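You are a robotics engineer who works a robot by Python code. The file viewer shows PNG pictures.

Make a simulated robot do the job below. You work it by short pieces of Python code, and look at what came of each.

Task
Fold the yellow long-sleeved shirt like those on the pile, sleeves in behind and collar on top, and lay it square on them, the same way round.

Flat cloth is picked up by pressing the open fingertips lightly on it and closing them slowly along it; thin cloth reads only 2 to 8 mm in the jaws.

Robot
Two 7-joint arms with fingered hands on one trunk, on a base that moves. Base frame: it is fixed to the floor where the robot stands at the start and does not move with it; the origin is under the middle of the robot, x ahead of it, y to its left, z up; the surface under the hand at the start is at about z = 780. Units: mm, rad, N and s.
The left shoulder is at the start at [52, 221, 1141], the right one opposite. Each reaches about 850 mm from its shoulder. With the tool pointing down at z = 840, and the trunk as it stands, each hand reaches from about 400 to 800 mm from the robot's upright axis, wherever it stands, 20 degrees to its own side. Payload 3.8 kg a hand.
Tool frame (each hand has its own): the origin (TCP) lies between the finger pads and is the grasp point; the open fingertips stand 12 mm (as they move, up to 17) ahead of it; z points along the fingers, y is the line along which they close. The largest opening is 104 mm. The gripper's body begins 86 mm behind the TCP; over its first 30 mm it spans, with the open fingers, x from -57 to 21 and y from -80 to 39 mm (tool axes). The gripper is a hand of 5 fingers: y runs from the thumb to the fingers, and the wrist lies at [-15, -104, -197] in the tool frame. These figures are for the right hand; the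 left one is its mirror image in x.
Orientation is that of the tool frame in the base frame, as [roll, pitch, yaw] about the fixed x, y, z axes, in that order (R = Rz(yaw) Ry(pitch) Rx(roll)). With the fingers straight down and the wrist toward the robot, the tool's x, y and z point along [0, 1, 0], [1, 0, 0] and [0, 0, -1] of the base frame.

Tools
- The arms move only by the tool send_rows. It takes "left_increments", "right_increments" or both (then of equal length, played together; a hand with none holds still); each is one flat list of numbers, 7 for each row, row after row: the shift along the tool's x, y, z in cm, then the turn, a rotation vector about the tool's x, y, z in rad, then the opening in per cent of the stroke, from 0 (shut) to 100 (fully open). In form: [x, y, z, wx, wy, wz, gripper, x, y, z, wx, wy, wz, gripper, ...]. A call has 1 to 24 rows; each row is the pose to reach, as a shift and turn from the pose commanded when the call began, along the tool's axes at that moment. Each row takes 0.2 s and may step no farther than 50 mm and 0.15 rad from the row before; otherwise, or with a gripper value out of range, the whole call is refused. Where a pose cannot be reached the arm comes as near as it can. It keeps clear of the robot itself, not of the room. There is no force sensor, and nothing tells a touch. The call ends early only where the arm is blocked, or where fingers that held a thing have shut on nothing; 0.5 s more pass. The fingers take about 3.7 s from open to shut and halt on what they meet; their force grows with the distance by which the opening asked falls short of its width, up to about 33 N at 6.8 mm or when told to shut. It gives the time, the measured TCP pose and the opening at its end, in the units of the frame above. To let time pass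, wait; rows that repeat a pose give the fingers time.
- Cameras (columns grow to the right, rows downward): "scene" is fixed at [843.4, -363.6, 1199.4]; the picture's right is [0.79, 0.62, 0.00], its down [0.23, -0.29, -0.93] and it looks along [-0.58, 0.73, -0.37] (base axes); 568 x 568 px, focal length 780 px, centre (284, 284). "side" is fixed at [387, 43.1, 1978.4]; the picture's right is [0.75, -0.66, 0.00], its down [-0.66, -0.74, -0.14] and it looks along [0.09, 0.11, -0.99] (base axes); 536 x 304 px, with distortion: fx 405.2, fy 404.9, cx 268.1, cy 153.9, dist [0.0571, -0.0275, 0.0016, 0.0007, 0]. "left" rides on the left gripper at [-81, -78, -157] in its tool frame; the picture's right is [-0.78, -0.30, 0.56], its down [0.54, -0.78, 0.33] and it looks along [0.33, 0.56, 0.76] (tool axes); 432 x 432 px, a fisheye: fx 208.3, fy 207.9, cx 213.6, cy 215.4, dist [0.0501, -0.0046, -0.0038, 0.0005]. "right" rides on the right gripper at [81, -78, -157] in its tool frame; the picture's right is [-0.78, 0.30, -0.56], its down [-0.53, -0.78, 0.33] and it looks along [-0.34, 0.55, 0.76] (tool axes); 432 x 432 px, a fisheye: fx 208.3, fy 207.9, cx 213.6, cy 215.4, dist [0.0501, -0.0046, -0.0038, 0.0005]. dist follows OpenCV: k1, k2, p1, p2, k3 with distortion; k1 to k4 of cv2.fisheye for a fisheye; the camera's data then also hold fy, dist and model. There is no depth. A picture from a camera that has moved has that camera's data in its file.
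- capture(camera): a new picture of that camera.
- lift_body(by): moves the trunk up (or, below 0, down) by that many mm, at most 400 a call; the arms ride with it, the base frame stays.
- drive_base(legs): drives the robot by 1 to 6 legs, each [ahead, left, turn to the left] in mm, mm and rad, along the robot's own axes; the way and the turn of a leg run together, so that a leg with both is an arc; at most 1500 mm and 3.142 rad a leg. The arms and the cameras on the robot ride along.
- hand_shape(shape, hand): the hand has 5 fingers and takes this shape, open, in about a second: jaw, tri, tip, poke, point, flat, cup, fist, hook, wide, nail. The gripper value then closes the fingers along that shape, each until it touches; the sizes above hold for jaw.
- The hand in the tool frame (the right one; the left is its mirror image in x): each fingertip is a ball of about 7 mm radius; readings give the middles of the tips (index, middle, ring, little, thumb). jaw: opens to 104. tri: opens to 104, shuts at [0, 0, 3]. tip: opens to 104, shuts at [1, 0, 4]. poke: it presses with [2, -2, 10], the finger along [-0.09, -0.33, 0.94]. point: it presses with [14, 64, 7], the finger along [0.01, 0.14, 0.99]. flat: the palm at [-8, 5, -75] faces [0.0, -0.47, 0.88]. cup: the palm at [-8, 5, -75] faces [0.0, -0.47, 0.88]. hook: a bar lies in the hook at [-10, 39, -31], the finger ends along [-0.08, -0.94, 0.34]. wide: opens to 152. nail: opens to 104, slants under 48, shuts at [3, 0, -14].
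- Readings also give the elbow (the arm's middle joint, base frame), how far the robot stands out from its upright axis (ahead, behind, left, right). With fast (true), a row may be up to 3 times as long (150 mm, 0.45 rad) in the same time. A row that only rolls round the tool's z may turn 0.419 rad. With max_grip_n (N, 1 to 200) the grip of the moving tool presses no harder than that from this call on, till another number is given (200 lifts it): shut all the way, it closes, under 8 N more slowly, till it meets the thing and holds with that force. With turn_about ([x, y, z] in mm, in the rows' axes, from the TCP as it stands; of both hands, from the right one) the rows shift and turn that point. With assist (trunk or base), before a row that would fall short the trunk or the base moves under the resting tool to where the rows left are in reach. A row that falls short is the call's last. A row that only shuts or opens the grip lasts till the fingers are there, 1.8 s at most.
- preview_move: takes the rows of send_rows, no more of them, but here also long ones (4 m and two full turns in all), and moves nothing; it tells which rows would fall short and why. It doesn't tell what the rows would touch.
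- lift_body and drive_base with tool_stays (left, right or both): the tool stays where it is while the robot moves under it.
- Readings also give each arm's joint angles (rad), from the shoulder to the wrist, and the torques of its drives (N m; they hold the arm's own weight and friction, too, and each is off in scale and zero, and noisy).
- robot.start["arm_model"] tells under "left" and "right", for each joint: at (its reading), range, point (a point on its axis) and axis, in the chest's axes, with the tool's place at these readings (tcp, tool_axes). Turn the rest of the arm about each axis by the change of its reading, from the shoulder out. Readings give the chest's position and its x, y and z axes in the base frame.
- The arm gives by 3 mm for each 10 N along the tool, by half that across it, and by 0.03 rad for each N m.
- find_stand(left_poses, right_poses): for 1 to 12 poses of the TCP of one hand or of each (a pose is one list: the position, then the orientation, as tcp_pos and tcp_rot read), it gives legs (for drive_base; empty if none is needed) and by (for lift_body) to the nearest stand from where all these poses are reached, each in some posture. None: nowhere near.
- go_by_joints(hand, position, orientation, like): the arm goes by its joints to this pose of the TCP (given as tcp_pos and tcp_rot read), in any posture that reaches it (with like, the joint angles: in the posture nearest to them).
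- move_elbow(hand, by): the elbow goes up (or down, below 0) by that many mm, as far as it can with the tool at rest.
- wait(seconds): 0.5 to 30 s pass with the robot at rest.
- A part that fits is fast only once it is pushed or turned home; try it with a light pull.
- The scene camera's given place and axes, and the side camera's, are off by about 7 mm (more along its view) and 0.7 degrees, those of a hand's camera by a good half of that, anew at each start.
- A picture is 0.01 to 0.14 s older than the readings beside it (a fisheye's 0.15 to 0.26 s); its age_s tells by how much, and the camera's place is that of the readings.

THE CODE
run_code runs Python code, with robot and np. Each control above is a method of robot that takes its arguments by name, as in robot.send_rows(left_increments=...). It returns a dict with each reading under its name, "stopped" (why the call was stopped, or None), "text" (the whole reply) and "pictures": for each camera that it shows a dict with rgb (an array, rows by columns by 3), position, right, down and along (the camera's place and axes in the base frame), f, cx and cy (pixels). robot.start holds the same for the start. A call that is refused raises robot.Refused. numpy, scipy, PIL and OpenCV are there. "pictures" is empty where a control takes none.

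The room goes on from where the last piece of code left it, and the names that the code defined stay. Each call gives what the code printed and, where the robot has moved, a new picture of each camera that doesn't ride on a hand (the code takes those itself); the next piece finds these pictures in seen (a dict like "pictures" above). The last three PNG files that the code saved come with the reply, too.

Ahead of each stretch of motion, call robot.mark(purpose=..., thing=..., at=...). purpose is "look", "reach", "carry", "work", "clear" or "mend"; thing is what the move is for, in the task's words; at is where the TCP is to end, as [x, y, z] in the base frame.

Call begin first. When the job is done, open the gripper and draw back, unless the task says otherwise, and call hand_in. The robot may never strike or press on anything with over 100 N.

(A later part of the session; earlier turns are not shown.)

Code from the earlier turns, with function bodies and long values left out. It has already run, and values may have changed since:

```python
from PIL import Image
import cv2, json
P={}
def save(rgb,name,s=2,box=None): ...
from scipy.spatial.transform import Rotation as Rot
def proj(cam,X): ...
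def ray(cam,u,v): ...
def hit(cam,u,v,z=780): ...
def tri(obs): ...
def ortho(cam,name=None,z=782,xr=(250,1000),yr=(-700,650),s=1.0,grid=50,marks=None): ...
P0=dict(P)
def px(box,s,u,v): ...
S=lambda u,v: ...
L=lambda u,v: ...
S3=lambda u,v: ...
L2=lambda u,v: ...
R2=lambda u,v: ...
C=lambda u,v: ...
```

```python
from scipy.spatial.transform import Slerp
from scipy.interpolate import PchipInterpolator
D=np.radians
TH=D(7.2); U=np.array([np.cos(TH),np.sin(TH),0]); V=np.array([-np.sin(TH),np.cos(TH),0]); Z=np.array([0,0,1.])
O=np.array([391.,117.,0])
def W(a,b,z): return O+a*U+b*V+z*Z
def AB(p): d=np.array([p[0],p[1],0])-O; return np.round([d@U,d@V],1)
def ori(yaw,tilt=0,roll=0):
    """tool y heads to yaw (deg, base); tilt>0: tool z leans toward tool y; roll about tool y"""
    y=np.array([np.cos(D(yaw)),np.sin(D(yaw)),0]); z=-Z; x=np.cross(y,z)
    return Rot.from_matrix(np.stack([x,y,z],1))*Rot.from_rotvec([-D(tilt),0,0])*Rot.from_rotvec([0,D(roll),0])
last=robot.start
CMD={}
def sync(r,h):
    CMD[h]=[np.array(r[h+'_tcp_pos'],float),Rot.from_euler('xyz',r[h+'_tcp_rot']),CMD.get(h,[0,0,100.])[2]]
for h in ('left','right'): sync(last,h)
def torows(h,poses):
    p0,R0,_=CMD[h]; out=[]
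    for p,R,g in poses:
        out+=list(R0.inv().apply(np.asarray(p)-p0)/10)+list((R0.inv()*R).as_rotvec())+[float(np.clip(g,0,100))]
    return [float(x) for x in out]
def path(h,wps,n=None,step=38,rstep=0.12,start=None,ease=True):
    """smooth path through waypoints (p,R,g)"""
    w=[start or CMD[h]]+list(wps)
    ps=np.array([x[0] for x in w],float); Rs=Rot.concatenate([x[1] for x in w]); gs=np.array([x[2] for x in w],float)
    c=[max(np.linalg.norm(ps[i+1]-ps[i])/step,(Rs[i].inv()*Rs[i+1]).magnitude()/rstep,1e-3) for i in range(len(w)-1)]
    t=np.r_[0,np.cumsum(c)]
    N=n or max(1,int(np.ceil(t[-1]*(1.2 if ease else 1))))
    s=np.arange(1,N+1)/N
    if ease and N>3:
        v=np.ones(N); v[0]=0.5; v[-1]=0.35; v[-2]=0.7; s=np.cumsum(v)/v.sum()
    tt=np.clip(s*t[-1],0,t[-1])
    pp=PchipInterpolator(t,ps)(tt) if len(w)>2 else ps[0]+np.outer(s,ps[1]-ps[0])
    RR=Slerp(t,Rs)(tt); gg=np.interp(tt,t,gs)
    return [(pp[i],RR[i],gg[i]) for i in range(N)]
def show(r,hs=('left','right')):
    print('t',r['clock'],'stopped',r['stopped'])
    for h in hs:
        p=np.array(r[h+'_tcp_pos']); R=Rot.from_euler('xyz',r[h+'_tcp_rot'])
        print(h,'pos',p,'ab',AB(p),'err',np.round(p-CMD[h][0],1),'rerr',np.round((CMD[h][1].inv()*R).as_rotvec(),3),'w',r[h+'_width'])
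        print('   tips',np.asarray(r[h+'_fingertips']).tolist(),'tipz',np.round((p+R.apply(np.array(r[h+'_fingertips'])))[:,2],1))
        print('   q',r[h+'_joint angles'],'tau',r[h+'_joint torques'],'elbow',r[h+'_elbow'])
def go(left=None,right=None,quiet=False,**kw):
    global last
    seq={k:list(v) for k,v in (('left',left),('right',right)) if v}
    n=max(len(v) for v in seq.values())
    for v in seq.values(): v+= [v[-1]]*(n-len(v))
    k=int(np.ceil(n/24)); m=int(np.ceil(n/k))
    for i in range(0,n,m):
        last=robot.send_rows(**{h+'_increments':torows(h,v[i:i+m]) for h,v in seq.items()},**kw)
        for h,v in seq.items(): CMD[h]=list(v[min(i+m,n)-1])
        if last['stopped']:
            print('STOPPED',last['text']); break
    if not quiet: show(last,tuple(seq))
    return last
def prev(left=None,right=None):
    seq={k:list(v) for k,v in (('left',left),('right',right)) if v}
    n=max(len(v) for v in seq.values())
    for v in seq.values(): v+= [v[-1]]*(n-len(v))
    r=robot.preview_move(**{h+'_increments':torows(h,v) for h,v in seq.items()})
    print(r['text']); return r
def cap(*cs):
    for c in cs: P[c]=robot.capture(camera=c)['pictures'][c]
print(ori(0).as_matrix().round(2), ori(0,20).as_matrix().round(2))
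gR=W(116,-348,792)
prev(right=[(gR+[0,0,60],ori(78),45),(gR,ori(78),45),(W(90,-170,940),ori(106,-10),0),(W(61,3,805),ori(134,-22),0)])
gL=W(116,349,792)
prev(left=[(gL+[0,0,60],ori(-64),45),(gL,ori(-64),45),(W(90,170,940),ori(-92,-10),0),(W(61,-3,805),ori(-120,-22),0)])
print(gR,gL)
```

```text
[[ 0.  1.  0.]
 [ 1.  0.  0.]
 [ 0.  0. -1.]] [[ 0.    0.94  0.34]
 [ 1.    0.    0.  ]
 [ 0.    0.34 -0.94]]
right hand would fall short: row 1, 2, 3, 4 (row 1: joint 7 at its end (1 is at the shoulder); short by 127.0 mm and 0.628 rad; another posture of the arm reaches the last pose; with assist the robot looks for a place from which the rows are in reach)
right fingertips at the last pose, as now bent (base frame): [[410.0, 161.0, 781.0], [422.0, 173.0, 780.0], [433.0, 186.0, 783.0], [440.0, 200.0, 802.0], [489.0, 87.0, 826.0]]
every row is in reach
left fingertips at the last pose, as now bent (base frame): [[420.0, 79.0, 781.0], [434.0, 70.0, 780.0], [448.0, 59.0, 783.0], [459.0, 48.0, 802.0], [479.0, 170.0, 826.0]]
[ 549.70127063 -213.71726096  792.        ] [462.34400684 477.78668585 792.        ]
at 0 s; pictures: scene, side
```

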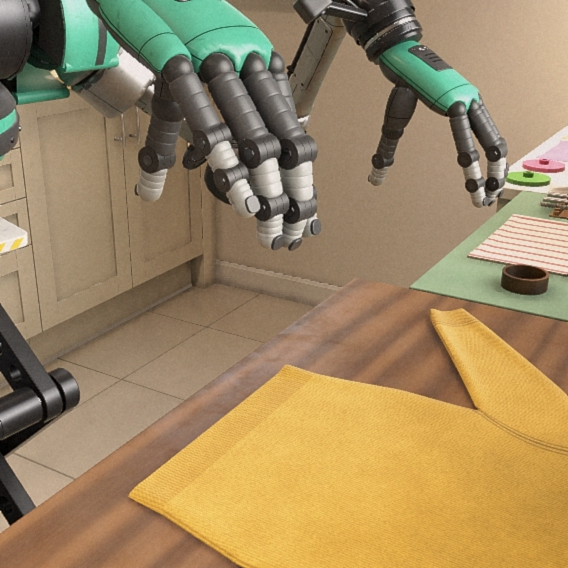

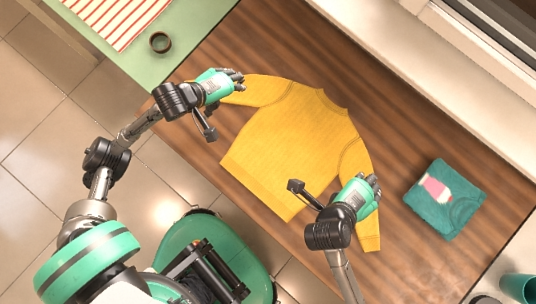

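```python
from scipy.optimize import least_squares
AM=robot.start['arm_model']
def chest(r=None):
    r=r or last
    return np.array(r['chest position'],float),np.array(r['chest axes'],float).T
def fk(h,q,ch=None):
    m=AM[h]; c,C=ch or chest()
    R=np.eye(3); t=np.zeros(3); pts=[]
    for i in range(7):
        p=np.array(m['point'][i]); a=np.array(m['axis'][i]); a=a/np.linalg.norm(a)
        pts.append(c+C@(R@p+t))
        Ri=Rot.from_rotvec(a*(q[i]-m['at'][i])).as_matrix()
        t=R@(p-Ri@p)+t; R=R@Ri
    return c+C@(R@np.array(m['tcp'])+t), Rot.from_matrix(C@R@np.array(m['tool_axes']).T), np.array(pts)
def ik(h,p,R,q0,ch=None,w=0.5):
    rg=np.array(AM[h]['range']); q0=np.clip(q0,rg[:,0]+.021,rg[:,1]-.021)
    def f(q):
        a,b,_=fk(h,q,ch); return np.r_[a-p,200*(b*R.inv()).as_rotvec(),w*(q-q0)]
    s=least_squares(f,q0,bounds=(rg[:,0]+.02,rg[:,1]-.02),max_nfev=60)
    return s.x,np.linalg.norm(s.fun[:6])
for h in ('left','right'):
    a,b,pts=fk(h,last[h+'_joint angles']); print(a.round(1),b.as_euler('xyz').round(3),pts[3].round())
qn=np.array([0.7,0.7,0.0,1.8,-0.7,-1.5,-0.3])
for q0 in [qn,np.array([1.64,0.49,-1.12,1.77,0.96,-1.73,1.09]),np.array(last['right_joint angles'])]:
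    q=q0
    for p,R in [(gR+[0,0,60],ori(78)),(gR,ori(78)),(W(90,-170,940),ori(106,-10)),(W(61,3,805),ori(134,-22)),(W(280,-140,795),ori(97)),(W(60,135,795),ori(97)),(W(340,-60,795),ori(20)),(W(30,-60,815),ori(20,30))]:
        q,e=ik('right',p,R,q); print(q.round(2),round(e,1),fk('right',q)[2][3].round())
    print()
```

```text
[489.7 322.4 992.2] [-3.137 -0.004  1.569] [170. 414. 954.]
[ 544.8  -41.7 1069.1] [ 3.137 -0.005  1.569] [ 323. -335. 1132.]
[ 0.78  0.08  0.19  1.43  0.66 -1.96 -1.28] 0.0 [ 247. -251.  922.]
[ 0.71  0.08  0.19  1.34  0.64 -1.84 -1.37] 0.0 [ 231. -251.  909.]
[ 1.05  0.14 -0.5   1.49  1.09 -1.99 -0.99] 0.0 [ 296. -249.  979.]
[ 1.04 -0.21 -0.95  1.11  0.87 -1.74 -1.31] 0.0 [ 281. -138.  977.]
[ 1.41 -0.13 -0.74  0.19  1.32 -1.2  -1.58] 46.2 [ 332. -163. 1074.]
[ 1.04 -0.29 -1.04  0.97  1.04 -1.18 -0.74] 0.0 [ 273. -113.  980.]
[ 1.36 -0.36 -0.66  0.19  0.37 -0.66  0.21] 34.4 [ 311. -102. 1068.]
[ 0.75  0.53 -1.41  2.13 -0.42 -1.21  1.29] 0.1 [ 207. -343.  923.]

[ 1.03  0.82 -0.81  1.43  1.63 -1.33 -1.  ] 0.0 [ 231. -421. 1020.]
[ 0.96  0.78 -0.84  1.34  1.61 -1.24 -1.09] 0.0 [ 227. -412. 1002.]
[ 1.34  0.44 -1.    1.49  1.56 -1.63 -0.9 ] 0.0 [ 313. -324. 1053.]
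[ 1.3  -0.09 -1.34  1.11  1.32 -1.51 -1.2 ] 0.0 [ 318. -166. 1029.]
[ 1.45 -0.11 -1.2   0.19  1.78 -1.15 -1.58] 46.2 [ 332. -163. 1074.]
[ 1.3  -0.2  -1.46  0.97  1.5  -0.95 -0.66] 0.0 [ 309. -133. 1029.]
[ 1.4  -0.33 -1.15  0.19  0.82 -0.64  0.27] 34.4 [ 311. -102. 1068.]
[ 1.56  0.37 -2.13  2.13 -0.12 -1.4   1.96] 0.1 [ 328. -303. 1080.]

[ 2.22  0.88 -2.55  1.92 -1.99  0.23 -2.98] 97.5 [ 238. -436. 1214.]
[ 2.06  0.84 -2.55  1.81 -2.07  0.11 -2.98] 87.0 [ 256. -427. 1186.]
[ 2.54  0.35 -2.55  2.09 -1.8   0.16 -2.98] 114.8 [ 262. -305. 1329.]
[ 2.37 -0.34 -2.55  1.59 -2.84 -0.44 -2.  ] 72.7 [ 281. -107. 1284.]
[ 1.6  -0.04 -2.55  0.36 -2.84 -1.01 -1.87] 62.7 [ 339. -193. 1082.]
[ 1.96 -0.38 -2.48  1.13 -2.84 -0.43 -1.5 ] 21.4 [ 315.  -96. 1180.]
[ 1.46 -0.32 -1.72  0.19 -1.76  0.59 -2.83] 34.3 [ 311. -102. 1068.]
[ 2.15 -0.23 -2.55  2.12 -2.84  1.34 -0.45] 5.4 [ 318. -138. 1234.]
at 0 s; pictures: none, as the robot has not moved
```

```python
C1=lambda u,v:(P0['scene'],u,v)
print('knee right end',tri([S3(738,885),R2(178,795)]), tri([S3(738,885),C1(62,390)]))
print('knee left end',tri([S3(612,728),R2(55,735)]))
print('estop',tri([S3(590,727),R2(50,722),L2(803,710)]))
print('table edge',hit(*S3(405,350)),hit(*S3(1025,900)))
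def chest_at(x,y,hd,dz=0):
    c,C=chest(robot.start); Rz=Rot.from_euler('z',hd).as_matrix()
    return np.array([x,y,0])+Rz@(c-[-4.6,-3.7,0])+[0,0,dz], Rz@C
qR=np.array([0.9,0.6,-0.7,1.6,1.2,-1.5,-0.6]); qL=qR*[1,1,-1,1,-1,1,-1]
print(fk('left',qL)[0],fk('right',qR)[0])
keys=[(gR,ori(78)),(W(90,-170,940),ori(106,-10)),(W(61,3,805),ori(134,-22)),(W(280,-140,795),ori(97)),(W(280,-30,805),ori(97,-20)),(W(50,135,795),ori(97)),(W(50,40,800),ori(97,20)),(W(340,-60,795),ori(30)),(W(30,-60,815),ori(30,30))]
for d,dz in [(395,0),(340,0),(340,-60),(320,0),(310,-50)]:
    s=O-d*U; ch=chest_at(s[0],s[1],TH,dz); print(d,dz,s)
    q=qR
    for p,R in keys:
        q,e=ik('right',p,R,qR,ch); print('  ',q.round(2),round(e,1),fk('right',q,ch)[2][3].round())
save(P0['scene']['rgb'],'a.png',3,(0,0,284,568))
```

```text
knee right end (array([ 126.60134401, -117.76613346,  432.14967834]), [np.float64(6.7), np.float64(6.7)]) (array([238.17109667, -31.49903168, 844.24997178]), [np.float64(62.0), np.float64(62.0)])
knee left end (array([133.54699786, 118.46849887, 433.18374751]), [np.float64(1.3), np.float64(1.3)])
estop (array([ 90.1724165 , 148.08137429, 290.83501207]), [np.float64(1.1), np.float64(3.8), np.float64(2.7)])
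table edge [275.97345002 524.48916856 780.        ] [ 379.97603213 -274.84907336  780.        ]
[ 252.11667777  771.87574829 1142.4821136 ] [ 515.45440766 -137.91100696  831.50869195]
395 0 [-0.88530702 67.49337274  0.        ]
   [ 0.57  0.88 -0.28  1.38  1.52 -1.43 -1.22] 0.0 [ 215. -346.  977.]
   [ 1.04  0.68 -0.6   1.7   1.49 -1.81 -0.94] 0.0 [ 302. -286. 1010.]
   [ 1.05  0.27 -1.06  1.54  1.15 -1.69 -1.15] 0.0 [ 323. -164.  974.]
   [ 1.4   0.09 -0.56  0.19  1.22 -1.37 -1.67] 18.6 [ 367. -117. 1073.]
   [ 1.5  -0.15 -1.21  0.19  1.43 -1.24 -1.31] 26.5 [ 352.  -37. 1088.]
   [ 0.94  0.16 -1.05  1.49  1.09 -1.22 -0.56] 0.0 [ 302. -134.  946.]
   [ 0.59  0.41 -0.67  1.7   1.39 -1.16 -0.97] 0.0 [ 234. -223.  902.]
   [ 1.29  0.03 -0.84  0.51  0.8  -0.86 -0.07] 0.0 [ 353.  -94. 1037.]
   [-0.33  0.1  -0.28  2.35  0.12 -0.7  -0.17] 0.0 [ -24. -175.  869.]
340 0 [53.68100155 74.38670059  0.        ]
   [ 0.27  0.91 -0.03  1.62  1.51 -1.44 -1.18] 0.0 [ 216. -356.  965.]
   [ 0.91  0.8  -0.54  1.95  1.55 -1.78 -0.83] 0.0 [ 328. -310. 1003.]
   [ 0.98  0.34 -1.09  1.76  1.14 -1.7  -1.01] 0.0 [ 364. -180.  960.]
   [ 1.15  0.31 -0.66  0.77  1.34 -1.47 -1.4 ] 0.0 [ 396. -173. 1007.]
   [ 1.33 -0.   -0.95  0.6   1.12 -1.43 -1.11] 0.0 [ 409.  -75. 1047.]
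   [ 0.81  0.2  -1.03  1.71  0.96 -1.28 -0.45] 0.0 [ 331. -142.  920.]
   [ 0.48  0.51 -0.7   1.91  1.34 -1.1  -0.88] 0.0 [ 259. -247.  898.]
   [ 1.03  0.21 -0.74  1.08  0.6  -1.06  0.13] 0.0 [ 378. -146.  973.]
   [-0.54  0.18 -0.32  2.47  0.01 -0.6  -0.09] 0.0 [ -19. -197.  900.]
340 -60 [53.68100155 74.38670059  0.        ]
   [ 0.32  0.9   0.07  1.7   1.51 -1.59 -1.08] 0.0 [ 226. -355.  908.]
   [ 1.05  0.75 -0.51  1.92  1.63 -1.9  -0.74] 0.0 [ 351. -298.  963.]
   [ 1.07  0.33 -1.03  1.82  1.23 -1.8  -0.94] 0.0 [ 380. -174.  920.]
   [ 1.2   0.35 -0.65  0.89  1.36 -1.56 -1.29] 0.0 [ 401. -185.  961.]
   [ 1.38  0.03 -0.9   0.72  1.11 -1.55 -1.03] 0.0 [ 416.  -85. 1001.]
   [ 0.89  0.18 -0.99  1.78  1.01 -1.39 -0.36] 0.0 [ 348. -135.  876.]
   [ 0.55  0.52 -0.66  2.01  1.35 -1.18 -0.73] 0.0 [ 278. -246.  848.]
   [ 1.1   0.24 -0.73  1.17  0.63 -1.19  0.16] 0.0 [ 389. -152.  930.]
   [ 0.42  1.02 -1.13  2.49 -0.5  -0.96  1.3 ] 36.9 [ 226. -360.  916.]
320 0 [73.52329558 76.89336526  0.        ]
   [ 0.16  0.85  0.1   1.7   1.46 -1.5  -1.17] 0.0 [ 217. -347.  950.]
   [ 0.87  0.84 -0.52  2.03  1.57 -1.77 -0.79] 0.0 [ 337. -318. 1003.]
   [ 0.96  0.37 -1.11  1.84  1.13 -1.7  -0.96] 0.0 [ 379. -184.  956.]
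   [ 1.06  0.38 -0.66  0.96  1.35 -1.48 -1.32] 0.0 [ 402. -193.  990.]
   [ 1.3   0.12 -1.07  0.84  1.21 -1.43 -0.98] 0.0 [ 430. -106. 1034.]
   [ 0.75  0.2  -1.03  1.78  0.91 -1.3  -0.42] 0.0 [ 339. -143.  910.]
   [ 0.44  0.55 -0.71  1.98  1.32 -1.07 -0.84] 0.0 [ 269. -255.  899.]
   [ 0.96  0.25 -0.72  1.21  0.56 -1.11  0.17] 0.0 [ 387. -156.  959.]
   [-0.44  0.59 -0.49  2.49 -0.43 -0.62  0.63] 4.0 [  59. -296.  918.]
310 -50 [83.44444259 78.1466976   0.        ]
   [ 0.18  0.8   0.24  1.8   1.43 -1.66 -1.09] 0.0 [ 229. -338.  893.]
   [ 0.97  0.82 -0.48  2.05  1.66 -1.86 -0.7 ] 0.0 [ 362. -312.  967.]
   [ 1.02  0.36 -1.06  1.92  1.21 -1.79 -0.87] 0.0 [ 401. -180.  920.]
   [ 1.07  0.44 -0.64  1.12  1.38 -1.55 -1.2 ] 0.0 [ 411. -208.  946.]
   [ 1.27  0.14 -0.9   0.99  1.1  -1.59 -0.91] 0.0 [ 439. -113.  981.]
   [ 0.82  0.2  -1.01  1.88  0.95 -1.39 -0.32] 0.0 [ 364. -139.  873.]
   [ 0.48  0.57 -0.68  2.11  1.31 -1.13 -0.7 ] 0.0 [ 290. -258.  856.]
   [ 0.99  0.28 -0.71  1.34  0.58 -1.24  0.21] 0.0 [ 402. -164.  917.]
   [ 0.13  0.98 -1.05  2.49 -0.79 -0.92  1.33] 45.0 [ 206. -355.  906.]
at 0 s; pictures: a.png
```

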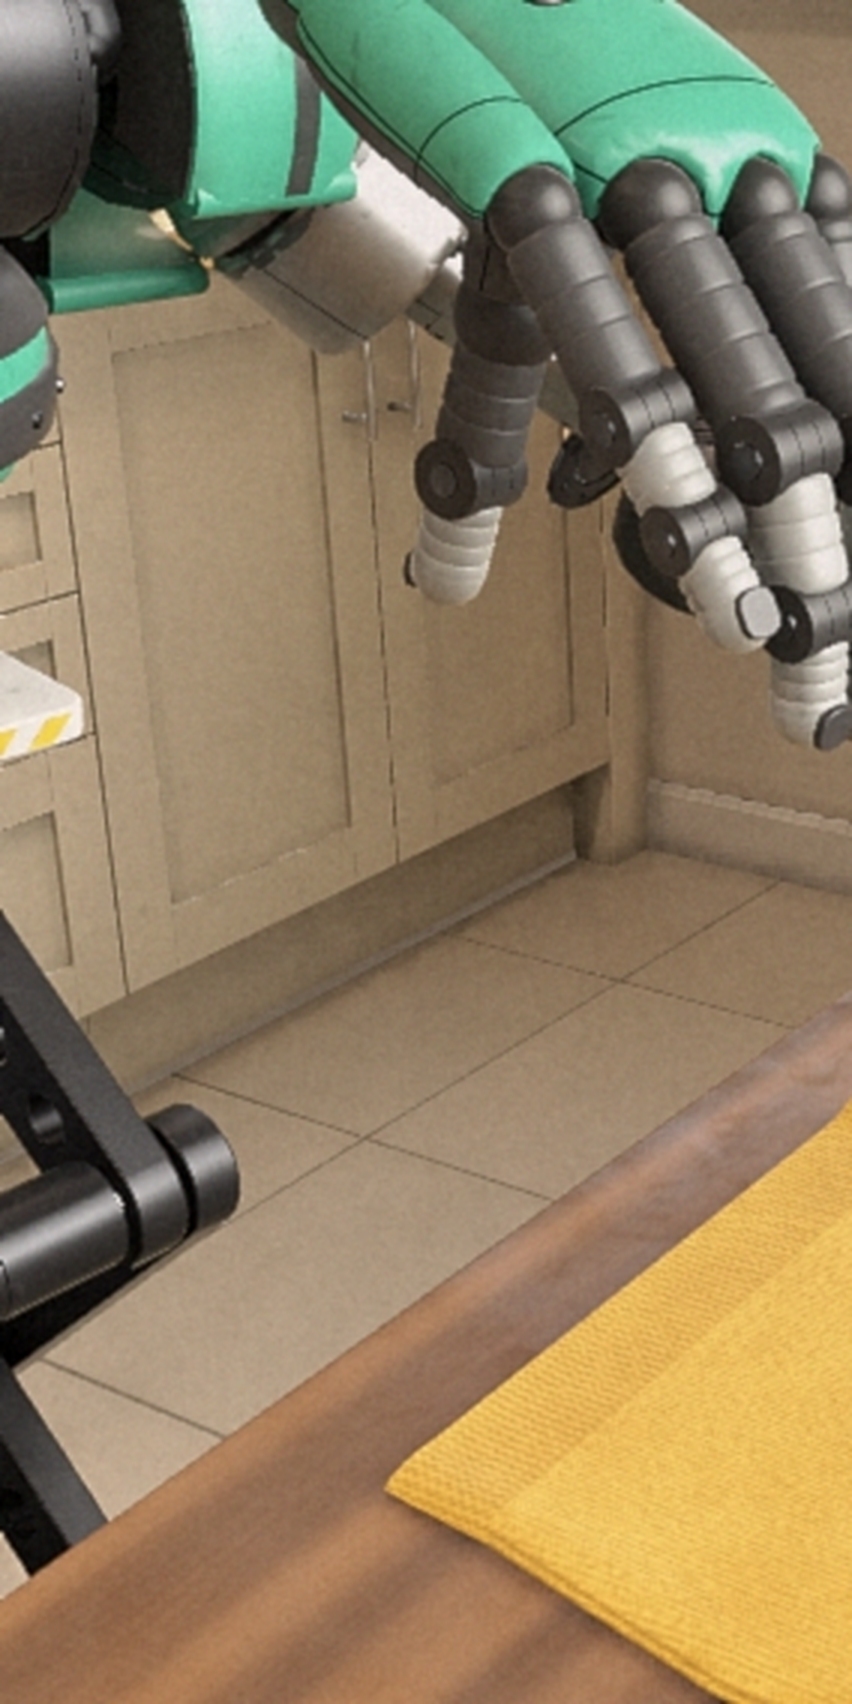

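```python
s=O-355*U; x0,y0,h0=last['robot x, y, heading']
dx,dy=s[0]-x0,s[1]-y0
# an arc: the leg's way is along the robot's own axes while it turns
half=TH/2; k=half/np.sin(half)
leg=Rot.from_euler('z',-half).apply([dx,dy,0])*k
robot.mark(purpose='reach',thing='right cuff of the yellow shirt',at=[float(x) for x in gR])
last=robot.drive_base(legs=[[float(leg[0]),float(leg[1]),float(TH)]])
print(last['robot x, y, heading'],s,last['stopped'])
for h in ('left','right'): sync(last,h)
tp=gR+[0,10,135]; tR=ori(72)
q,e=ik('right',tp,tR,np.array([0.8,0.75,-0.55,1.6,1.5,-1.6,-1.0])); print(q,e,fk('right',q)[2][3])
last=robot.go_by_joints(hand='right',position=[float(x) for x in tp],orientation=[float(x) for x in tR.as_euler('xyz')],like=[float(x) for x in q])
CMD['right']=[tp,tR,100.]
show(last); print(last['text'])
cap('right','left'); save(P['right']['rgb'],'right.png',2)
ortho(P['right'],'a.png',z=783,xr=(400,800),yr=(-380,150),s=2)
```

```text
[45.1, 79.5, 0.122] [38.79928103 72.50670208  0.        ] None
[ 0.49335639  1.04672988 -0.04506753  1.74877531  1.61858652 -1.54742601
 -0.84498279] 0.0022098351624412235 [ 230.5393666  -377.87840111 1011.58101477]
t 6.8 stopped None
left pos [489.7 457.4 991.9] ab [140.6 325.3] err [ 0.7  0.8 -0.9] rerr [ 0.    -0.001  0.   ] w 103.6
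   tips [[-6.7, 57.6, 2.7], [10.8, 58.6, 3.7], [28.5, 59.9, 0.8], [42.7, 56.6, -19.0], [0.4, -58.8, 2.1]] tipz [ 988.9  987.9  990.9 1010.8  990.1]
   q [0.581, 0.716, 0.079, 2.117, 0.744, -1.824, 0.3] tau [11.91, 7.09, 4.91, 4.32, -0.24, 0.6, 0.03] elbow [160.9, 508.9, 953.8]
right pos [ 549.8 -203.6  926.8] ab [ 117.4 -338. ] err [ 0.1  0.1 -0.2] rerr [-0.002  0.002 -0.004] w 103.8
   tips [[6.2, 57.6, 3.4], [-10.6, 58.8, 4.0], [-28.8, 58.5, 0.1], [-42.9, 56.4, -18.6], [0.5, -59.5, 1.6]] tipz [923.5 922.9 926.7 945.4 925.1]
   q [0.489, 1.052, -0.042, 1.749, 1.628, -1.546, -0.85] tau [8.65, 8.91, 6.43, 3.49, 0.62, 0.63, 0.06] elbow [230.0, -378.0, 1012.0]
clock: 6.8
left_tcp_pos: [489.7, 457.4, 991.9]
left_tcp_rot: [-3.136, -0.004, 1.693]
left_width: 103.6
left_shape: jaw
left_fingertips: [[-6.7, 57.6, 2.7], [10.8, 58.6, 3.7], [28.5, 59.9, 0.8], [42.7, 56.6, -19.0], [0.4, -58.8, 2.1]]
left_joint angles: [0.581, 0.716, 0.079, 2.117, 0.744, -1.824, 0.3]
left_joint torques: [11.91, 7.09, 4.91, 4.32, -0.24, 0.6, 0.03]
left_elbow: [160.9, 508.9, 953.8]
right_tcp_pos: [549.8, -203.6, 926.8]
right_tcp_rot: [3.14, -0.002, 2.831]
right_width: 103.8
right_shape: jaw
right_fingertips: [[6.2, 57.6, 3.4], [-10.6, 58.8, 4.0], [-28.8, 58.5, 0.1], [-42.9, 56.4, -18.6], [0.5, -59.5, 1.6]]
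right_joint angles: [0.489, 1.052, -0.042, 1.749, 1.628, -1.546, -0.85]
right_joint torques: [8.65, 8.91, 6.43, 3.49, 0.62, 0.63, 0.06]
right_elbow: [230.0, -378.0, 1012.0]
trunk travel left (down, up): [-219.0, 237.0]
robot x, y, heading: [45.1, 79.4, 0.122]
stands out: [570.0, 360.0, 490.0, 540.0]
chest position: [56.5, 78.5, 1145.7]
chest axes: [[0.9812, 0.1228, -0.1486], [-0.1242, 0.9923, 0.0], [0.1475, 0.0185, 0.9889]]
at 7 s; pictures: scene, side, right.png, a.png
```

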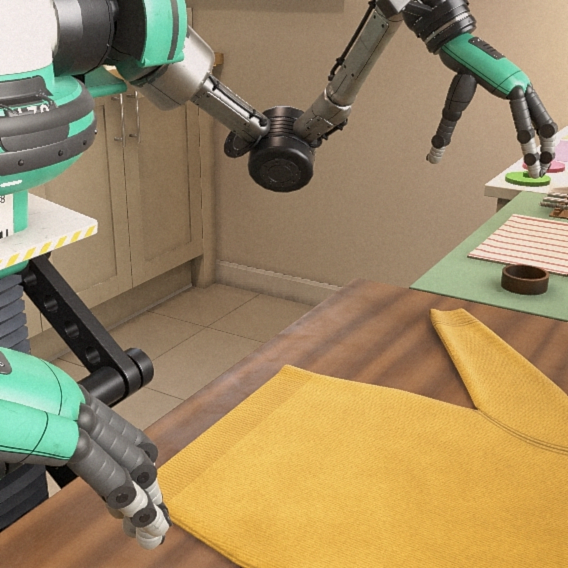

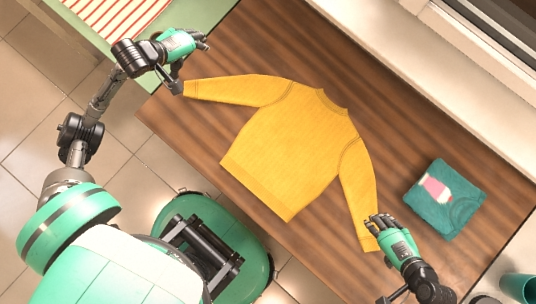

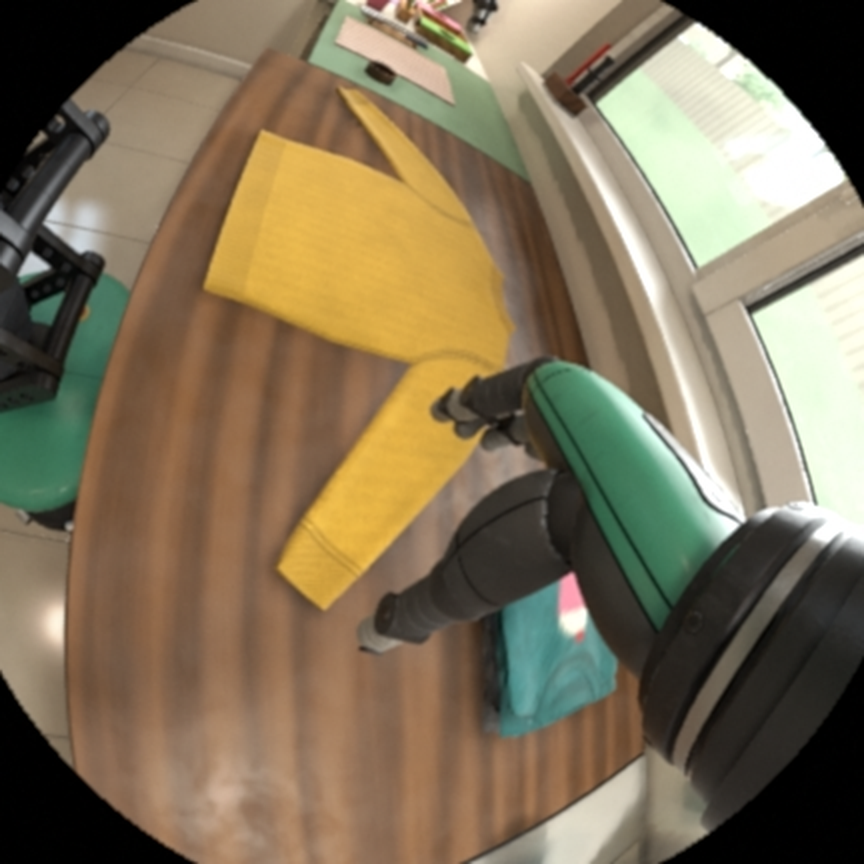

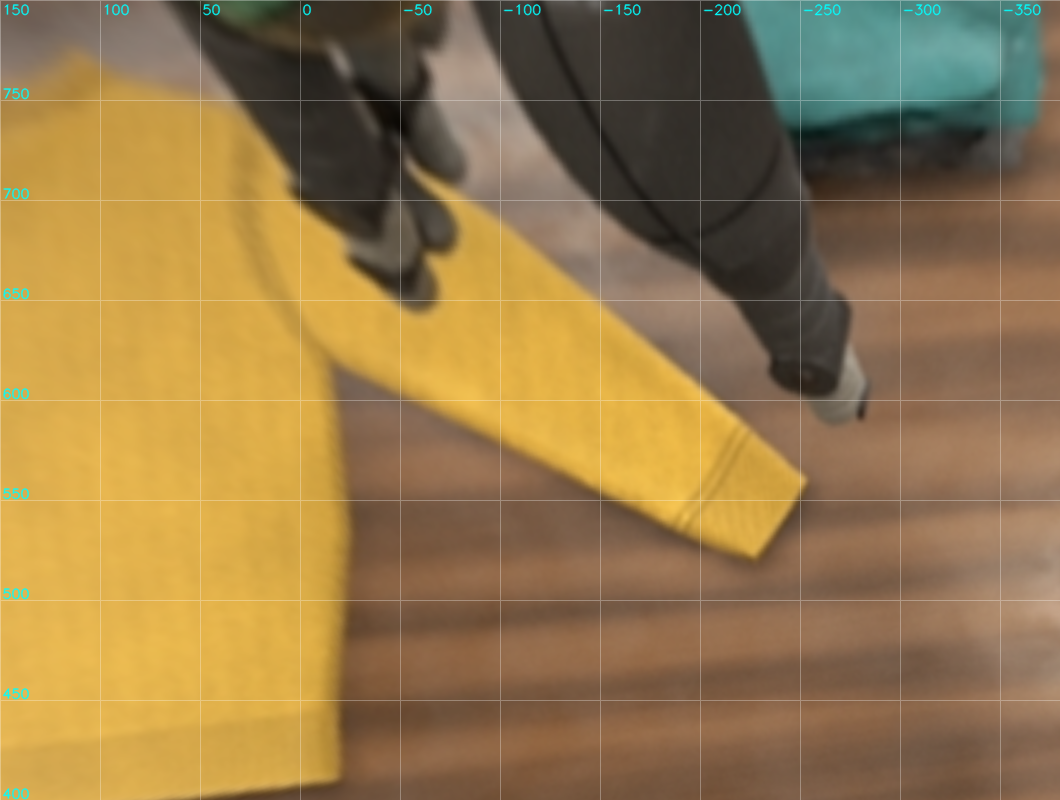

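```python
yaw=72; gR=np.array([550.,-210.,800.])
robot.mark(purpose='reach',thing='right cuff of the yellow shirt',at=[550,-210,791])
go(right=path('right',[(gR+[0,0,12],ori(yaw),36),(gR,ori(yaw),36)],n=14))
cap('right'); save(P['right']['rgb'],'right.png',4,(130,170,330,370))
```

```text
t 9.9 stopped None
right pos [ 550.1 -209.9  799.2] ab [ 116.9 -344.3] err [ 0.1  0.1 -0.8] rerr [ 0.001  0.002 -0.004] w 36.3
   tips [[5.9, 24.6, 3.6], [-10.7, 26.3, 3.4], [-27.2, 27.4, -0.7], [-43.9, 28.8, -11.0], [-0.1, -27.0, 3.0]] tipz [795.6 795.8 799.8 810.1 796.2]
   q [0.305, 0.948, -0.087, 1.63, 1.518, -1.361, -1.061] tau [8.09, 8.51, 6.34, 4.82, 0.62, 0.73, 0.02] elbow [208.0, -362.9, 974.0]
at 10 s; pictures: scene, side, right.png
```

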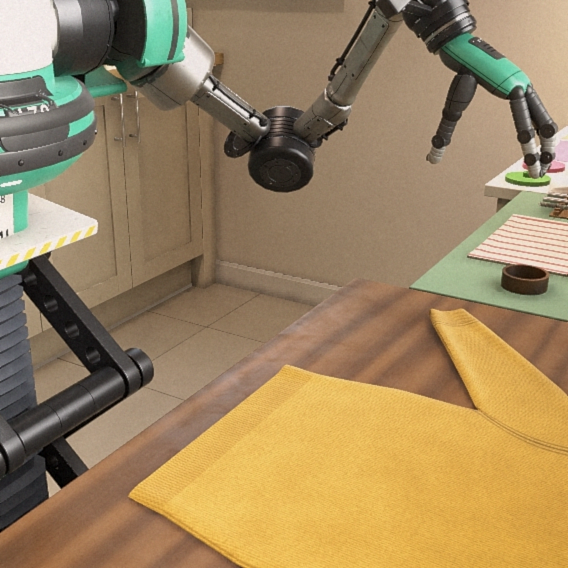

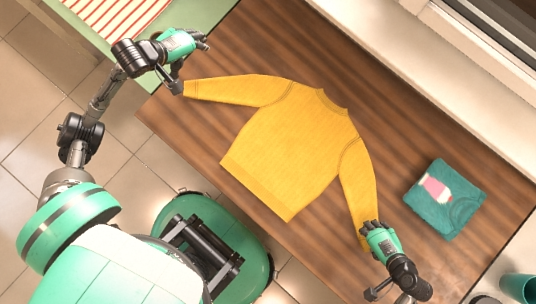

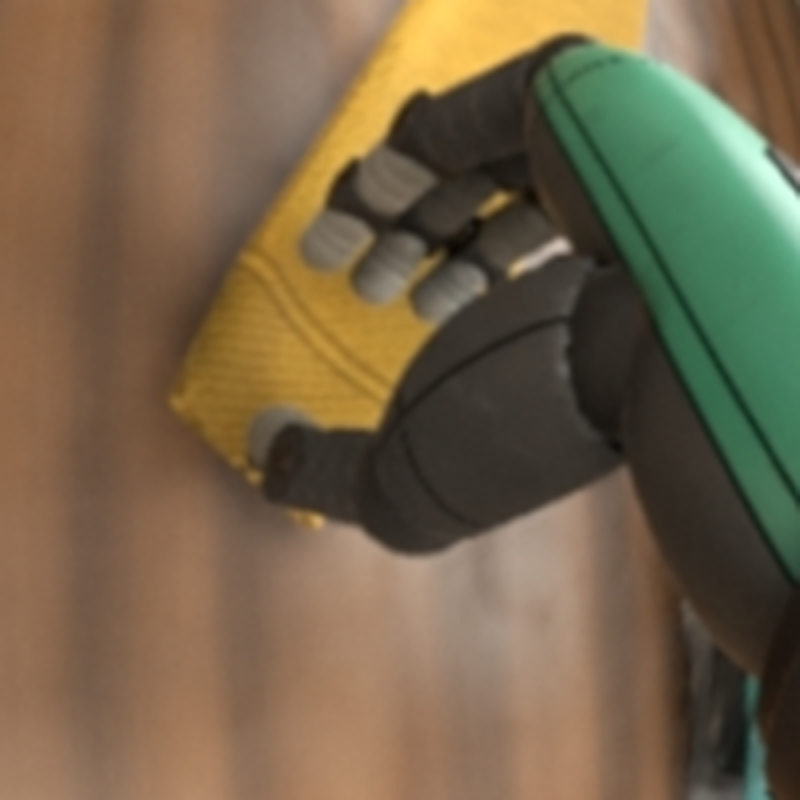

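```python
go(right=[(np.array([550,-210,z]),ori(yaw),36) for z in (796,793,790.5)])
cap('right'); save(P['right']['rgb'],'right.png',4,(130,170,330,370))
```

```text
t 10.7 stopped None
right pos [ 550.5 -210.1  794.2] ab [ 117.2 -344.5] err [ 0.5 -0.1  3.7] rerr [-0.    -0.004 -0.004] w 37.2
   tips [[5.9, 24.6, 3.6], [-10.7, 26.3, 3.4], [-27.2, 27.4, -0.7], [-43.9, 28.8, -11.0], [-0.1, -27.0, 3.0]] tipz [790.6 790.9 795.  805.4 791.2]
   q [0.304, 0.942, -0.093, 1.62, 1.511, -1.353, -1.073] tau [4.51, 8.66, 3.95, 3.21, 0.1, 0.59, -0.06] elbow [208.0, -362.2, 972.9]
at 11 s; pictures: scene, side, right.png
```

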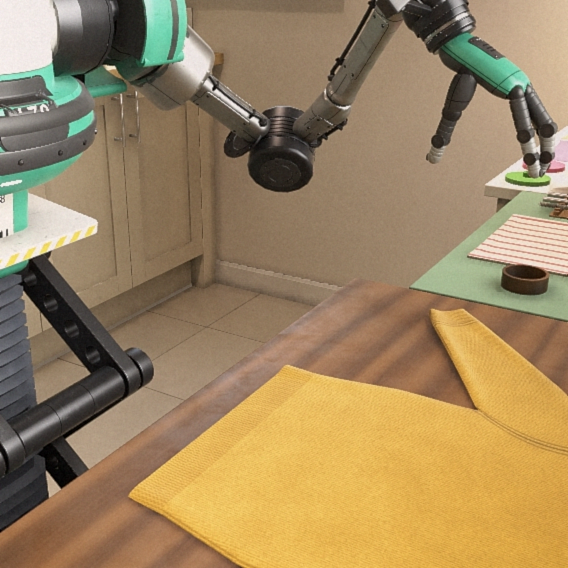

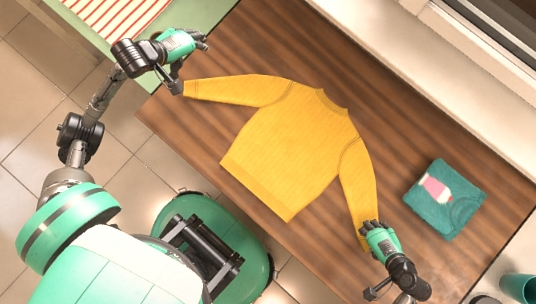

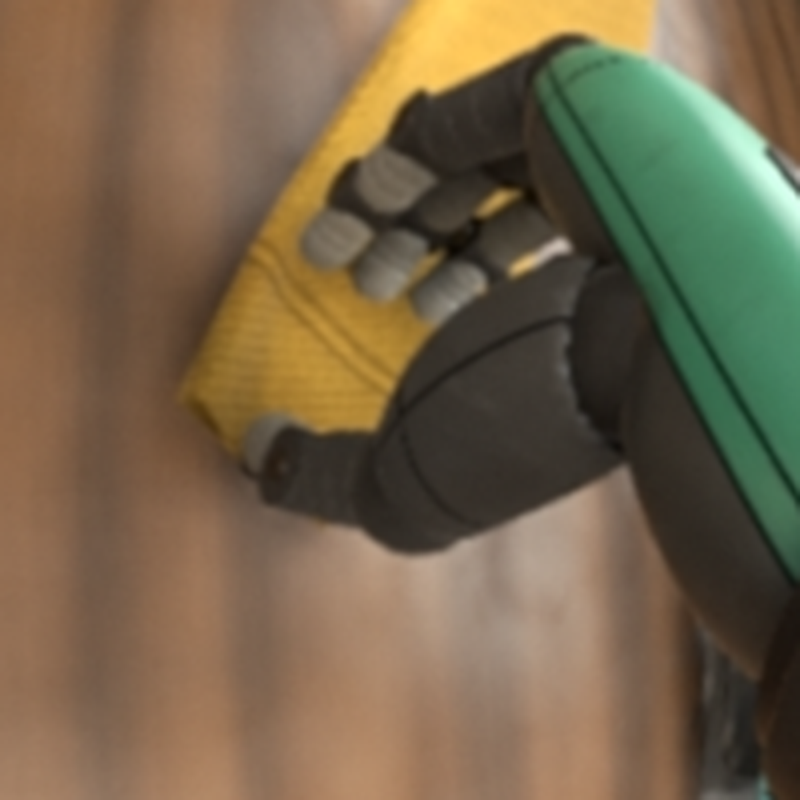

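```python
def pinch(h,z,shift,n=9,hold=2,g1=0):
    p,R,g=CMD[h]; y=R.apply([0,1,0]); y[2]=0; y/=np.linalg.norm(y)
    out=[]
    for i in range(1,n+1):
        q=p+y*shift*i/n; q[2]=z; out.append((q,R,g+(g1-g)*i/n))
    return out+[out[-1]]*hold
robot.mark(purpose='reach',thing='right cuff of the yellow shirt',at=[554,-196,794])
go(right=pinch('right',793,14))
cap('right'); save(P['right']['rgb'],'a.png',4,(130,170,330,370))
robot.mark(purpose='work',thing='right sleeve of the yellow shirt',at=[float(x) for x in W(70,-15,808)])
p=CMD['right'][0]
go(right=path('right',[(p+[0,12,40],ori(yaw+3),0)],n=4))
cap('right'); save(P['right']['rgb'],'right.png',2)
```

```text
t 13.4 stopped None
right pos [ 553.8 -196.6  794.8] ab [ 122.2 -331.5] err [-0.5  0.1  1.8] rerr [-0.004  0.    -0.004] w 2.9
   tips [[8.0, 14.0, 5.2], [-10.2, 4.5, 0.9], [-26.6, 3.8, 0.1], [-43.5, 6.2, -12.1], [3.4, 5.3, -2.6]] tipz [789.7 793.9 794.7 806.9 797.4]
   q [0.332, 0.923, -0.12, 1.628, 1.492, -1.351, -1.045] tau [6.56, 8.53, 4.85, 4.33, 0.41, 0.51, -0.04] elbow [211.9, -356.9, 969.0]
t 14.6 stopped None
right pos [ 554.5 -185.   833.2] ab [ 124.4 -320.1] err [ 0.2 -0.3  0.2] rerr [-0.002  0.    -0.002] w 0.0
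   tips [[7.0, 14.2, 6.5], [-11.9, 2.0, 1.9], [-27.4, 2.5, 0.2], [-43.3, 4.4, -12.5], [2.1, 5.8, -1.9]] tipz [826.7 831.3 833.  845.7 835.1]
   q [0.407, 0.941, -0.131, 1.676, 1.518, -1.429, -1.002] tau [9.05, 7.82, 6.03, 4.14, 0.74, 0.53, 0.01] elbow [224.0, -359.1, 978.0]
at 15 s; pictures: scene, side, a.png, right.png
```

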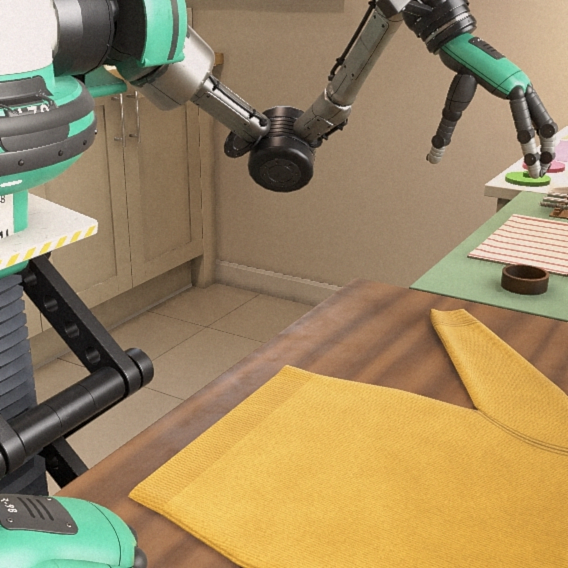

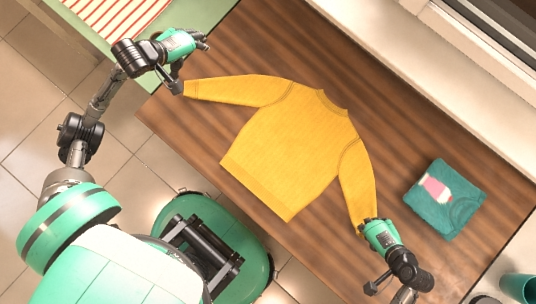

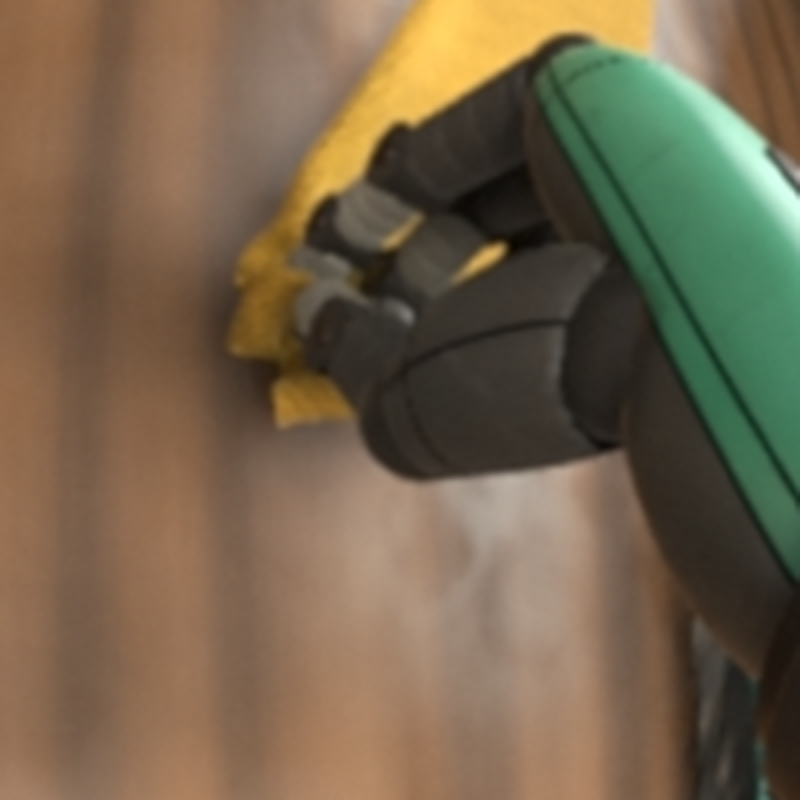

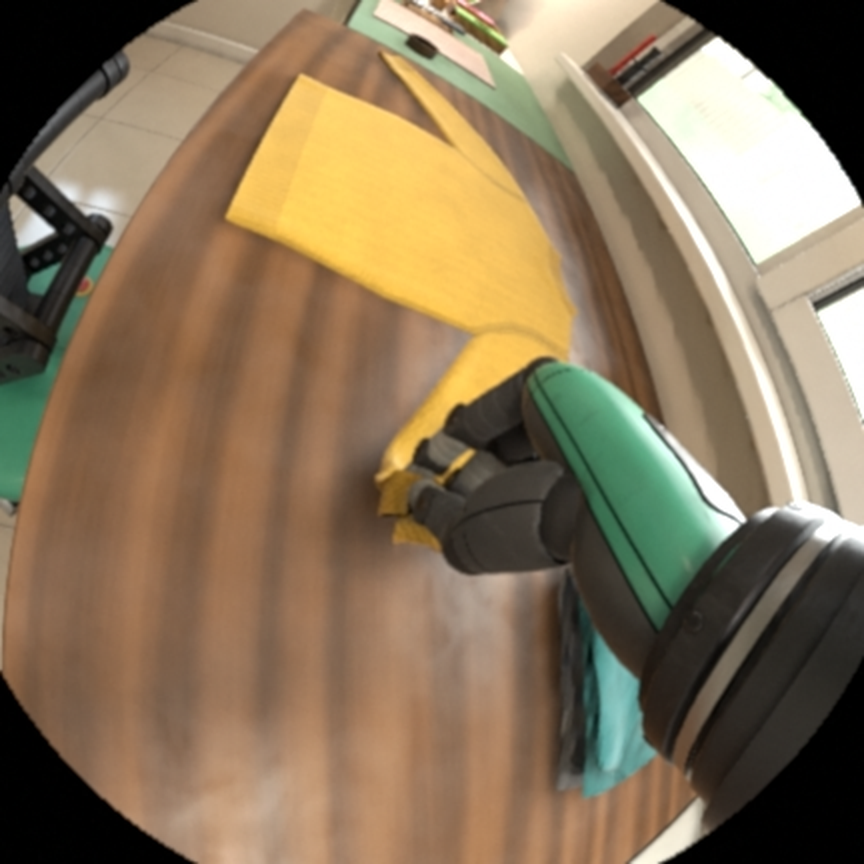

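```python
wr=[(W(118,-270,890),ori(86,-2),0),(W(104,-190,925),ori(100,-8),0),(W(90,-110,905),ori(115,-14),0),(W(81,-55,855),ori(127,-19),0),(W(77,-27,815),ori(134,-22),0)]
pr=path('right',wr,n=20)
pl=path('left',[(W(117,344,870),ori(-57.6),36)],n=20)
prev(left=pl,right=pr)
```

```text
every row is in reach
left fingertips at the last pose, as now bent (base frame): [[490.0, 422.0, 867.0], [505.0, 430.0, 866.0], [520.0, 438.0, 870.0], [531.0, 449.0, 889.0], [433.0, 524.0, 868.0]]
right fingertips at the last pose, as now bent (base frame): [[458.0, 103.0, 804.0], [479.0, 109.0, 812.0], [489.0, 120.0, 814.0], [496.0, 136.0, 825.0], [465.0, 103.0, 815.0]]
at 15 s; pictures: scene, side
```

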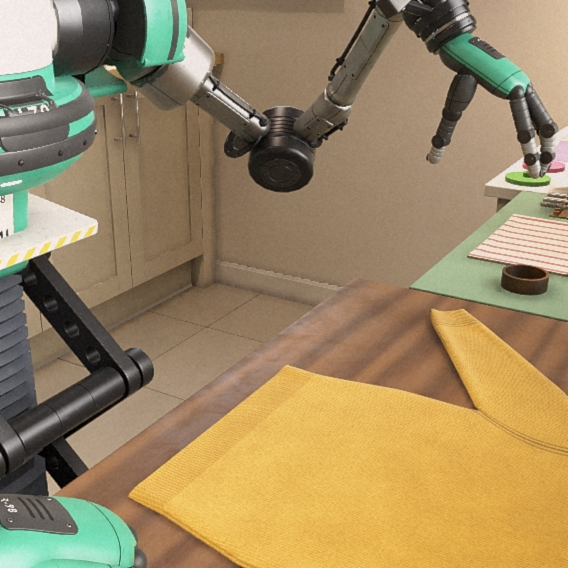

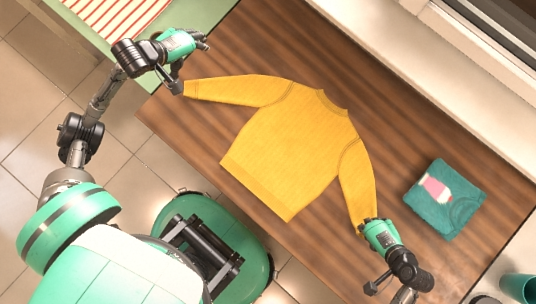

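```python
go(left=pl,right=pr)
cap('right','left','side','scene'); save(P['right']['rgb'],'right.png',2); save(P['left']['rgb'],'left.png',2)
ortho(P['left'],'a.png',z=787,xr=(330,830),yr=(-100,560),s=1.7)
```

```text
t 19.1 stopped None
left pos [464.2 474.3 869.3] ab [117.4 345.3] err [ 0.2  1.3 -0.7] rerr [-0.002  0.    -0.002] w 36.3
   tips [[-6.1, 26.2, 3.6], [11.1, 26.0, 4.1], [26.9, 26.8, 0.3], [42.2, 29.3, -11.8], [0.7, -26.1, 3.6]] tipz [865.7 865.2 869.  881.1 865.7]
   q [0.384, 0.764, 0.134, 1.726, 1.354, -1.67, -0.955] tau [11.17, 9.14, 5.91, 6.14, 0.68, 0.39, 0.09] elbow [118.9, 516.1, 946.0]
right pos [470.9 100.3 814.8] ab [ 77.2 -26.6] err [ 0.1  0.4 -0.2] rerr [-0.001 -0.     0.002] w 0.0
   tips [[7.9, 15.1, 5.1], [-13.3, 1.1, 0.9], [-27.4, 2.5, 0.2], [-43.3, 4.4, -12.5], [1.8, 7.5, -3.4]] tipz [804.4 813.6 813.7 824.8 815.2]
   q [1.009, 0.389, -1.038, 1.714, 1.18, -1.714, -1.105] tau [11.26, -0.53, 6.0, 5.04, 0.36, 0.41, 0.06] elbow [353.9, -195.2, 970.1]
at 19 s; pictures: scene, side, right.png, left.png, a.png
```

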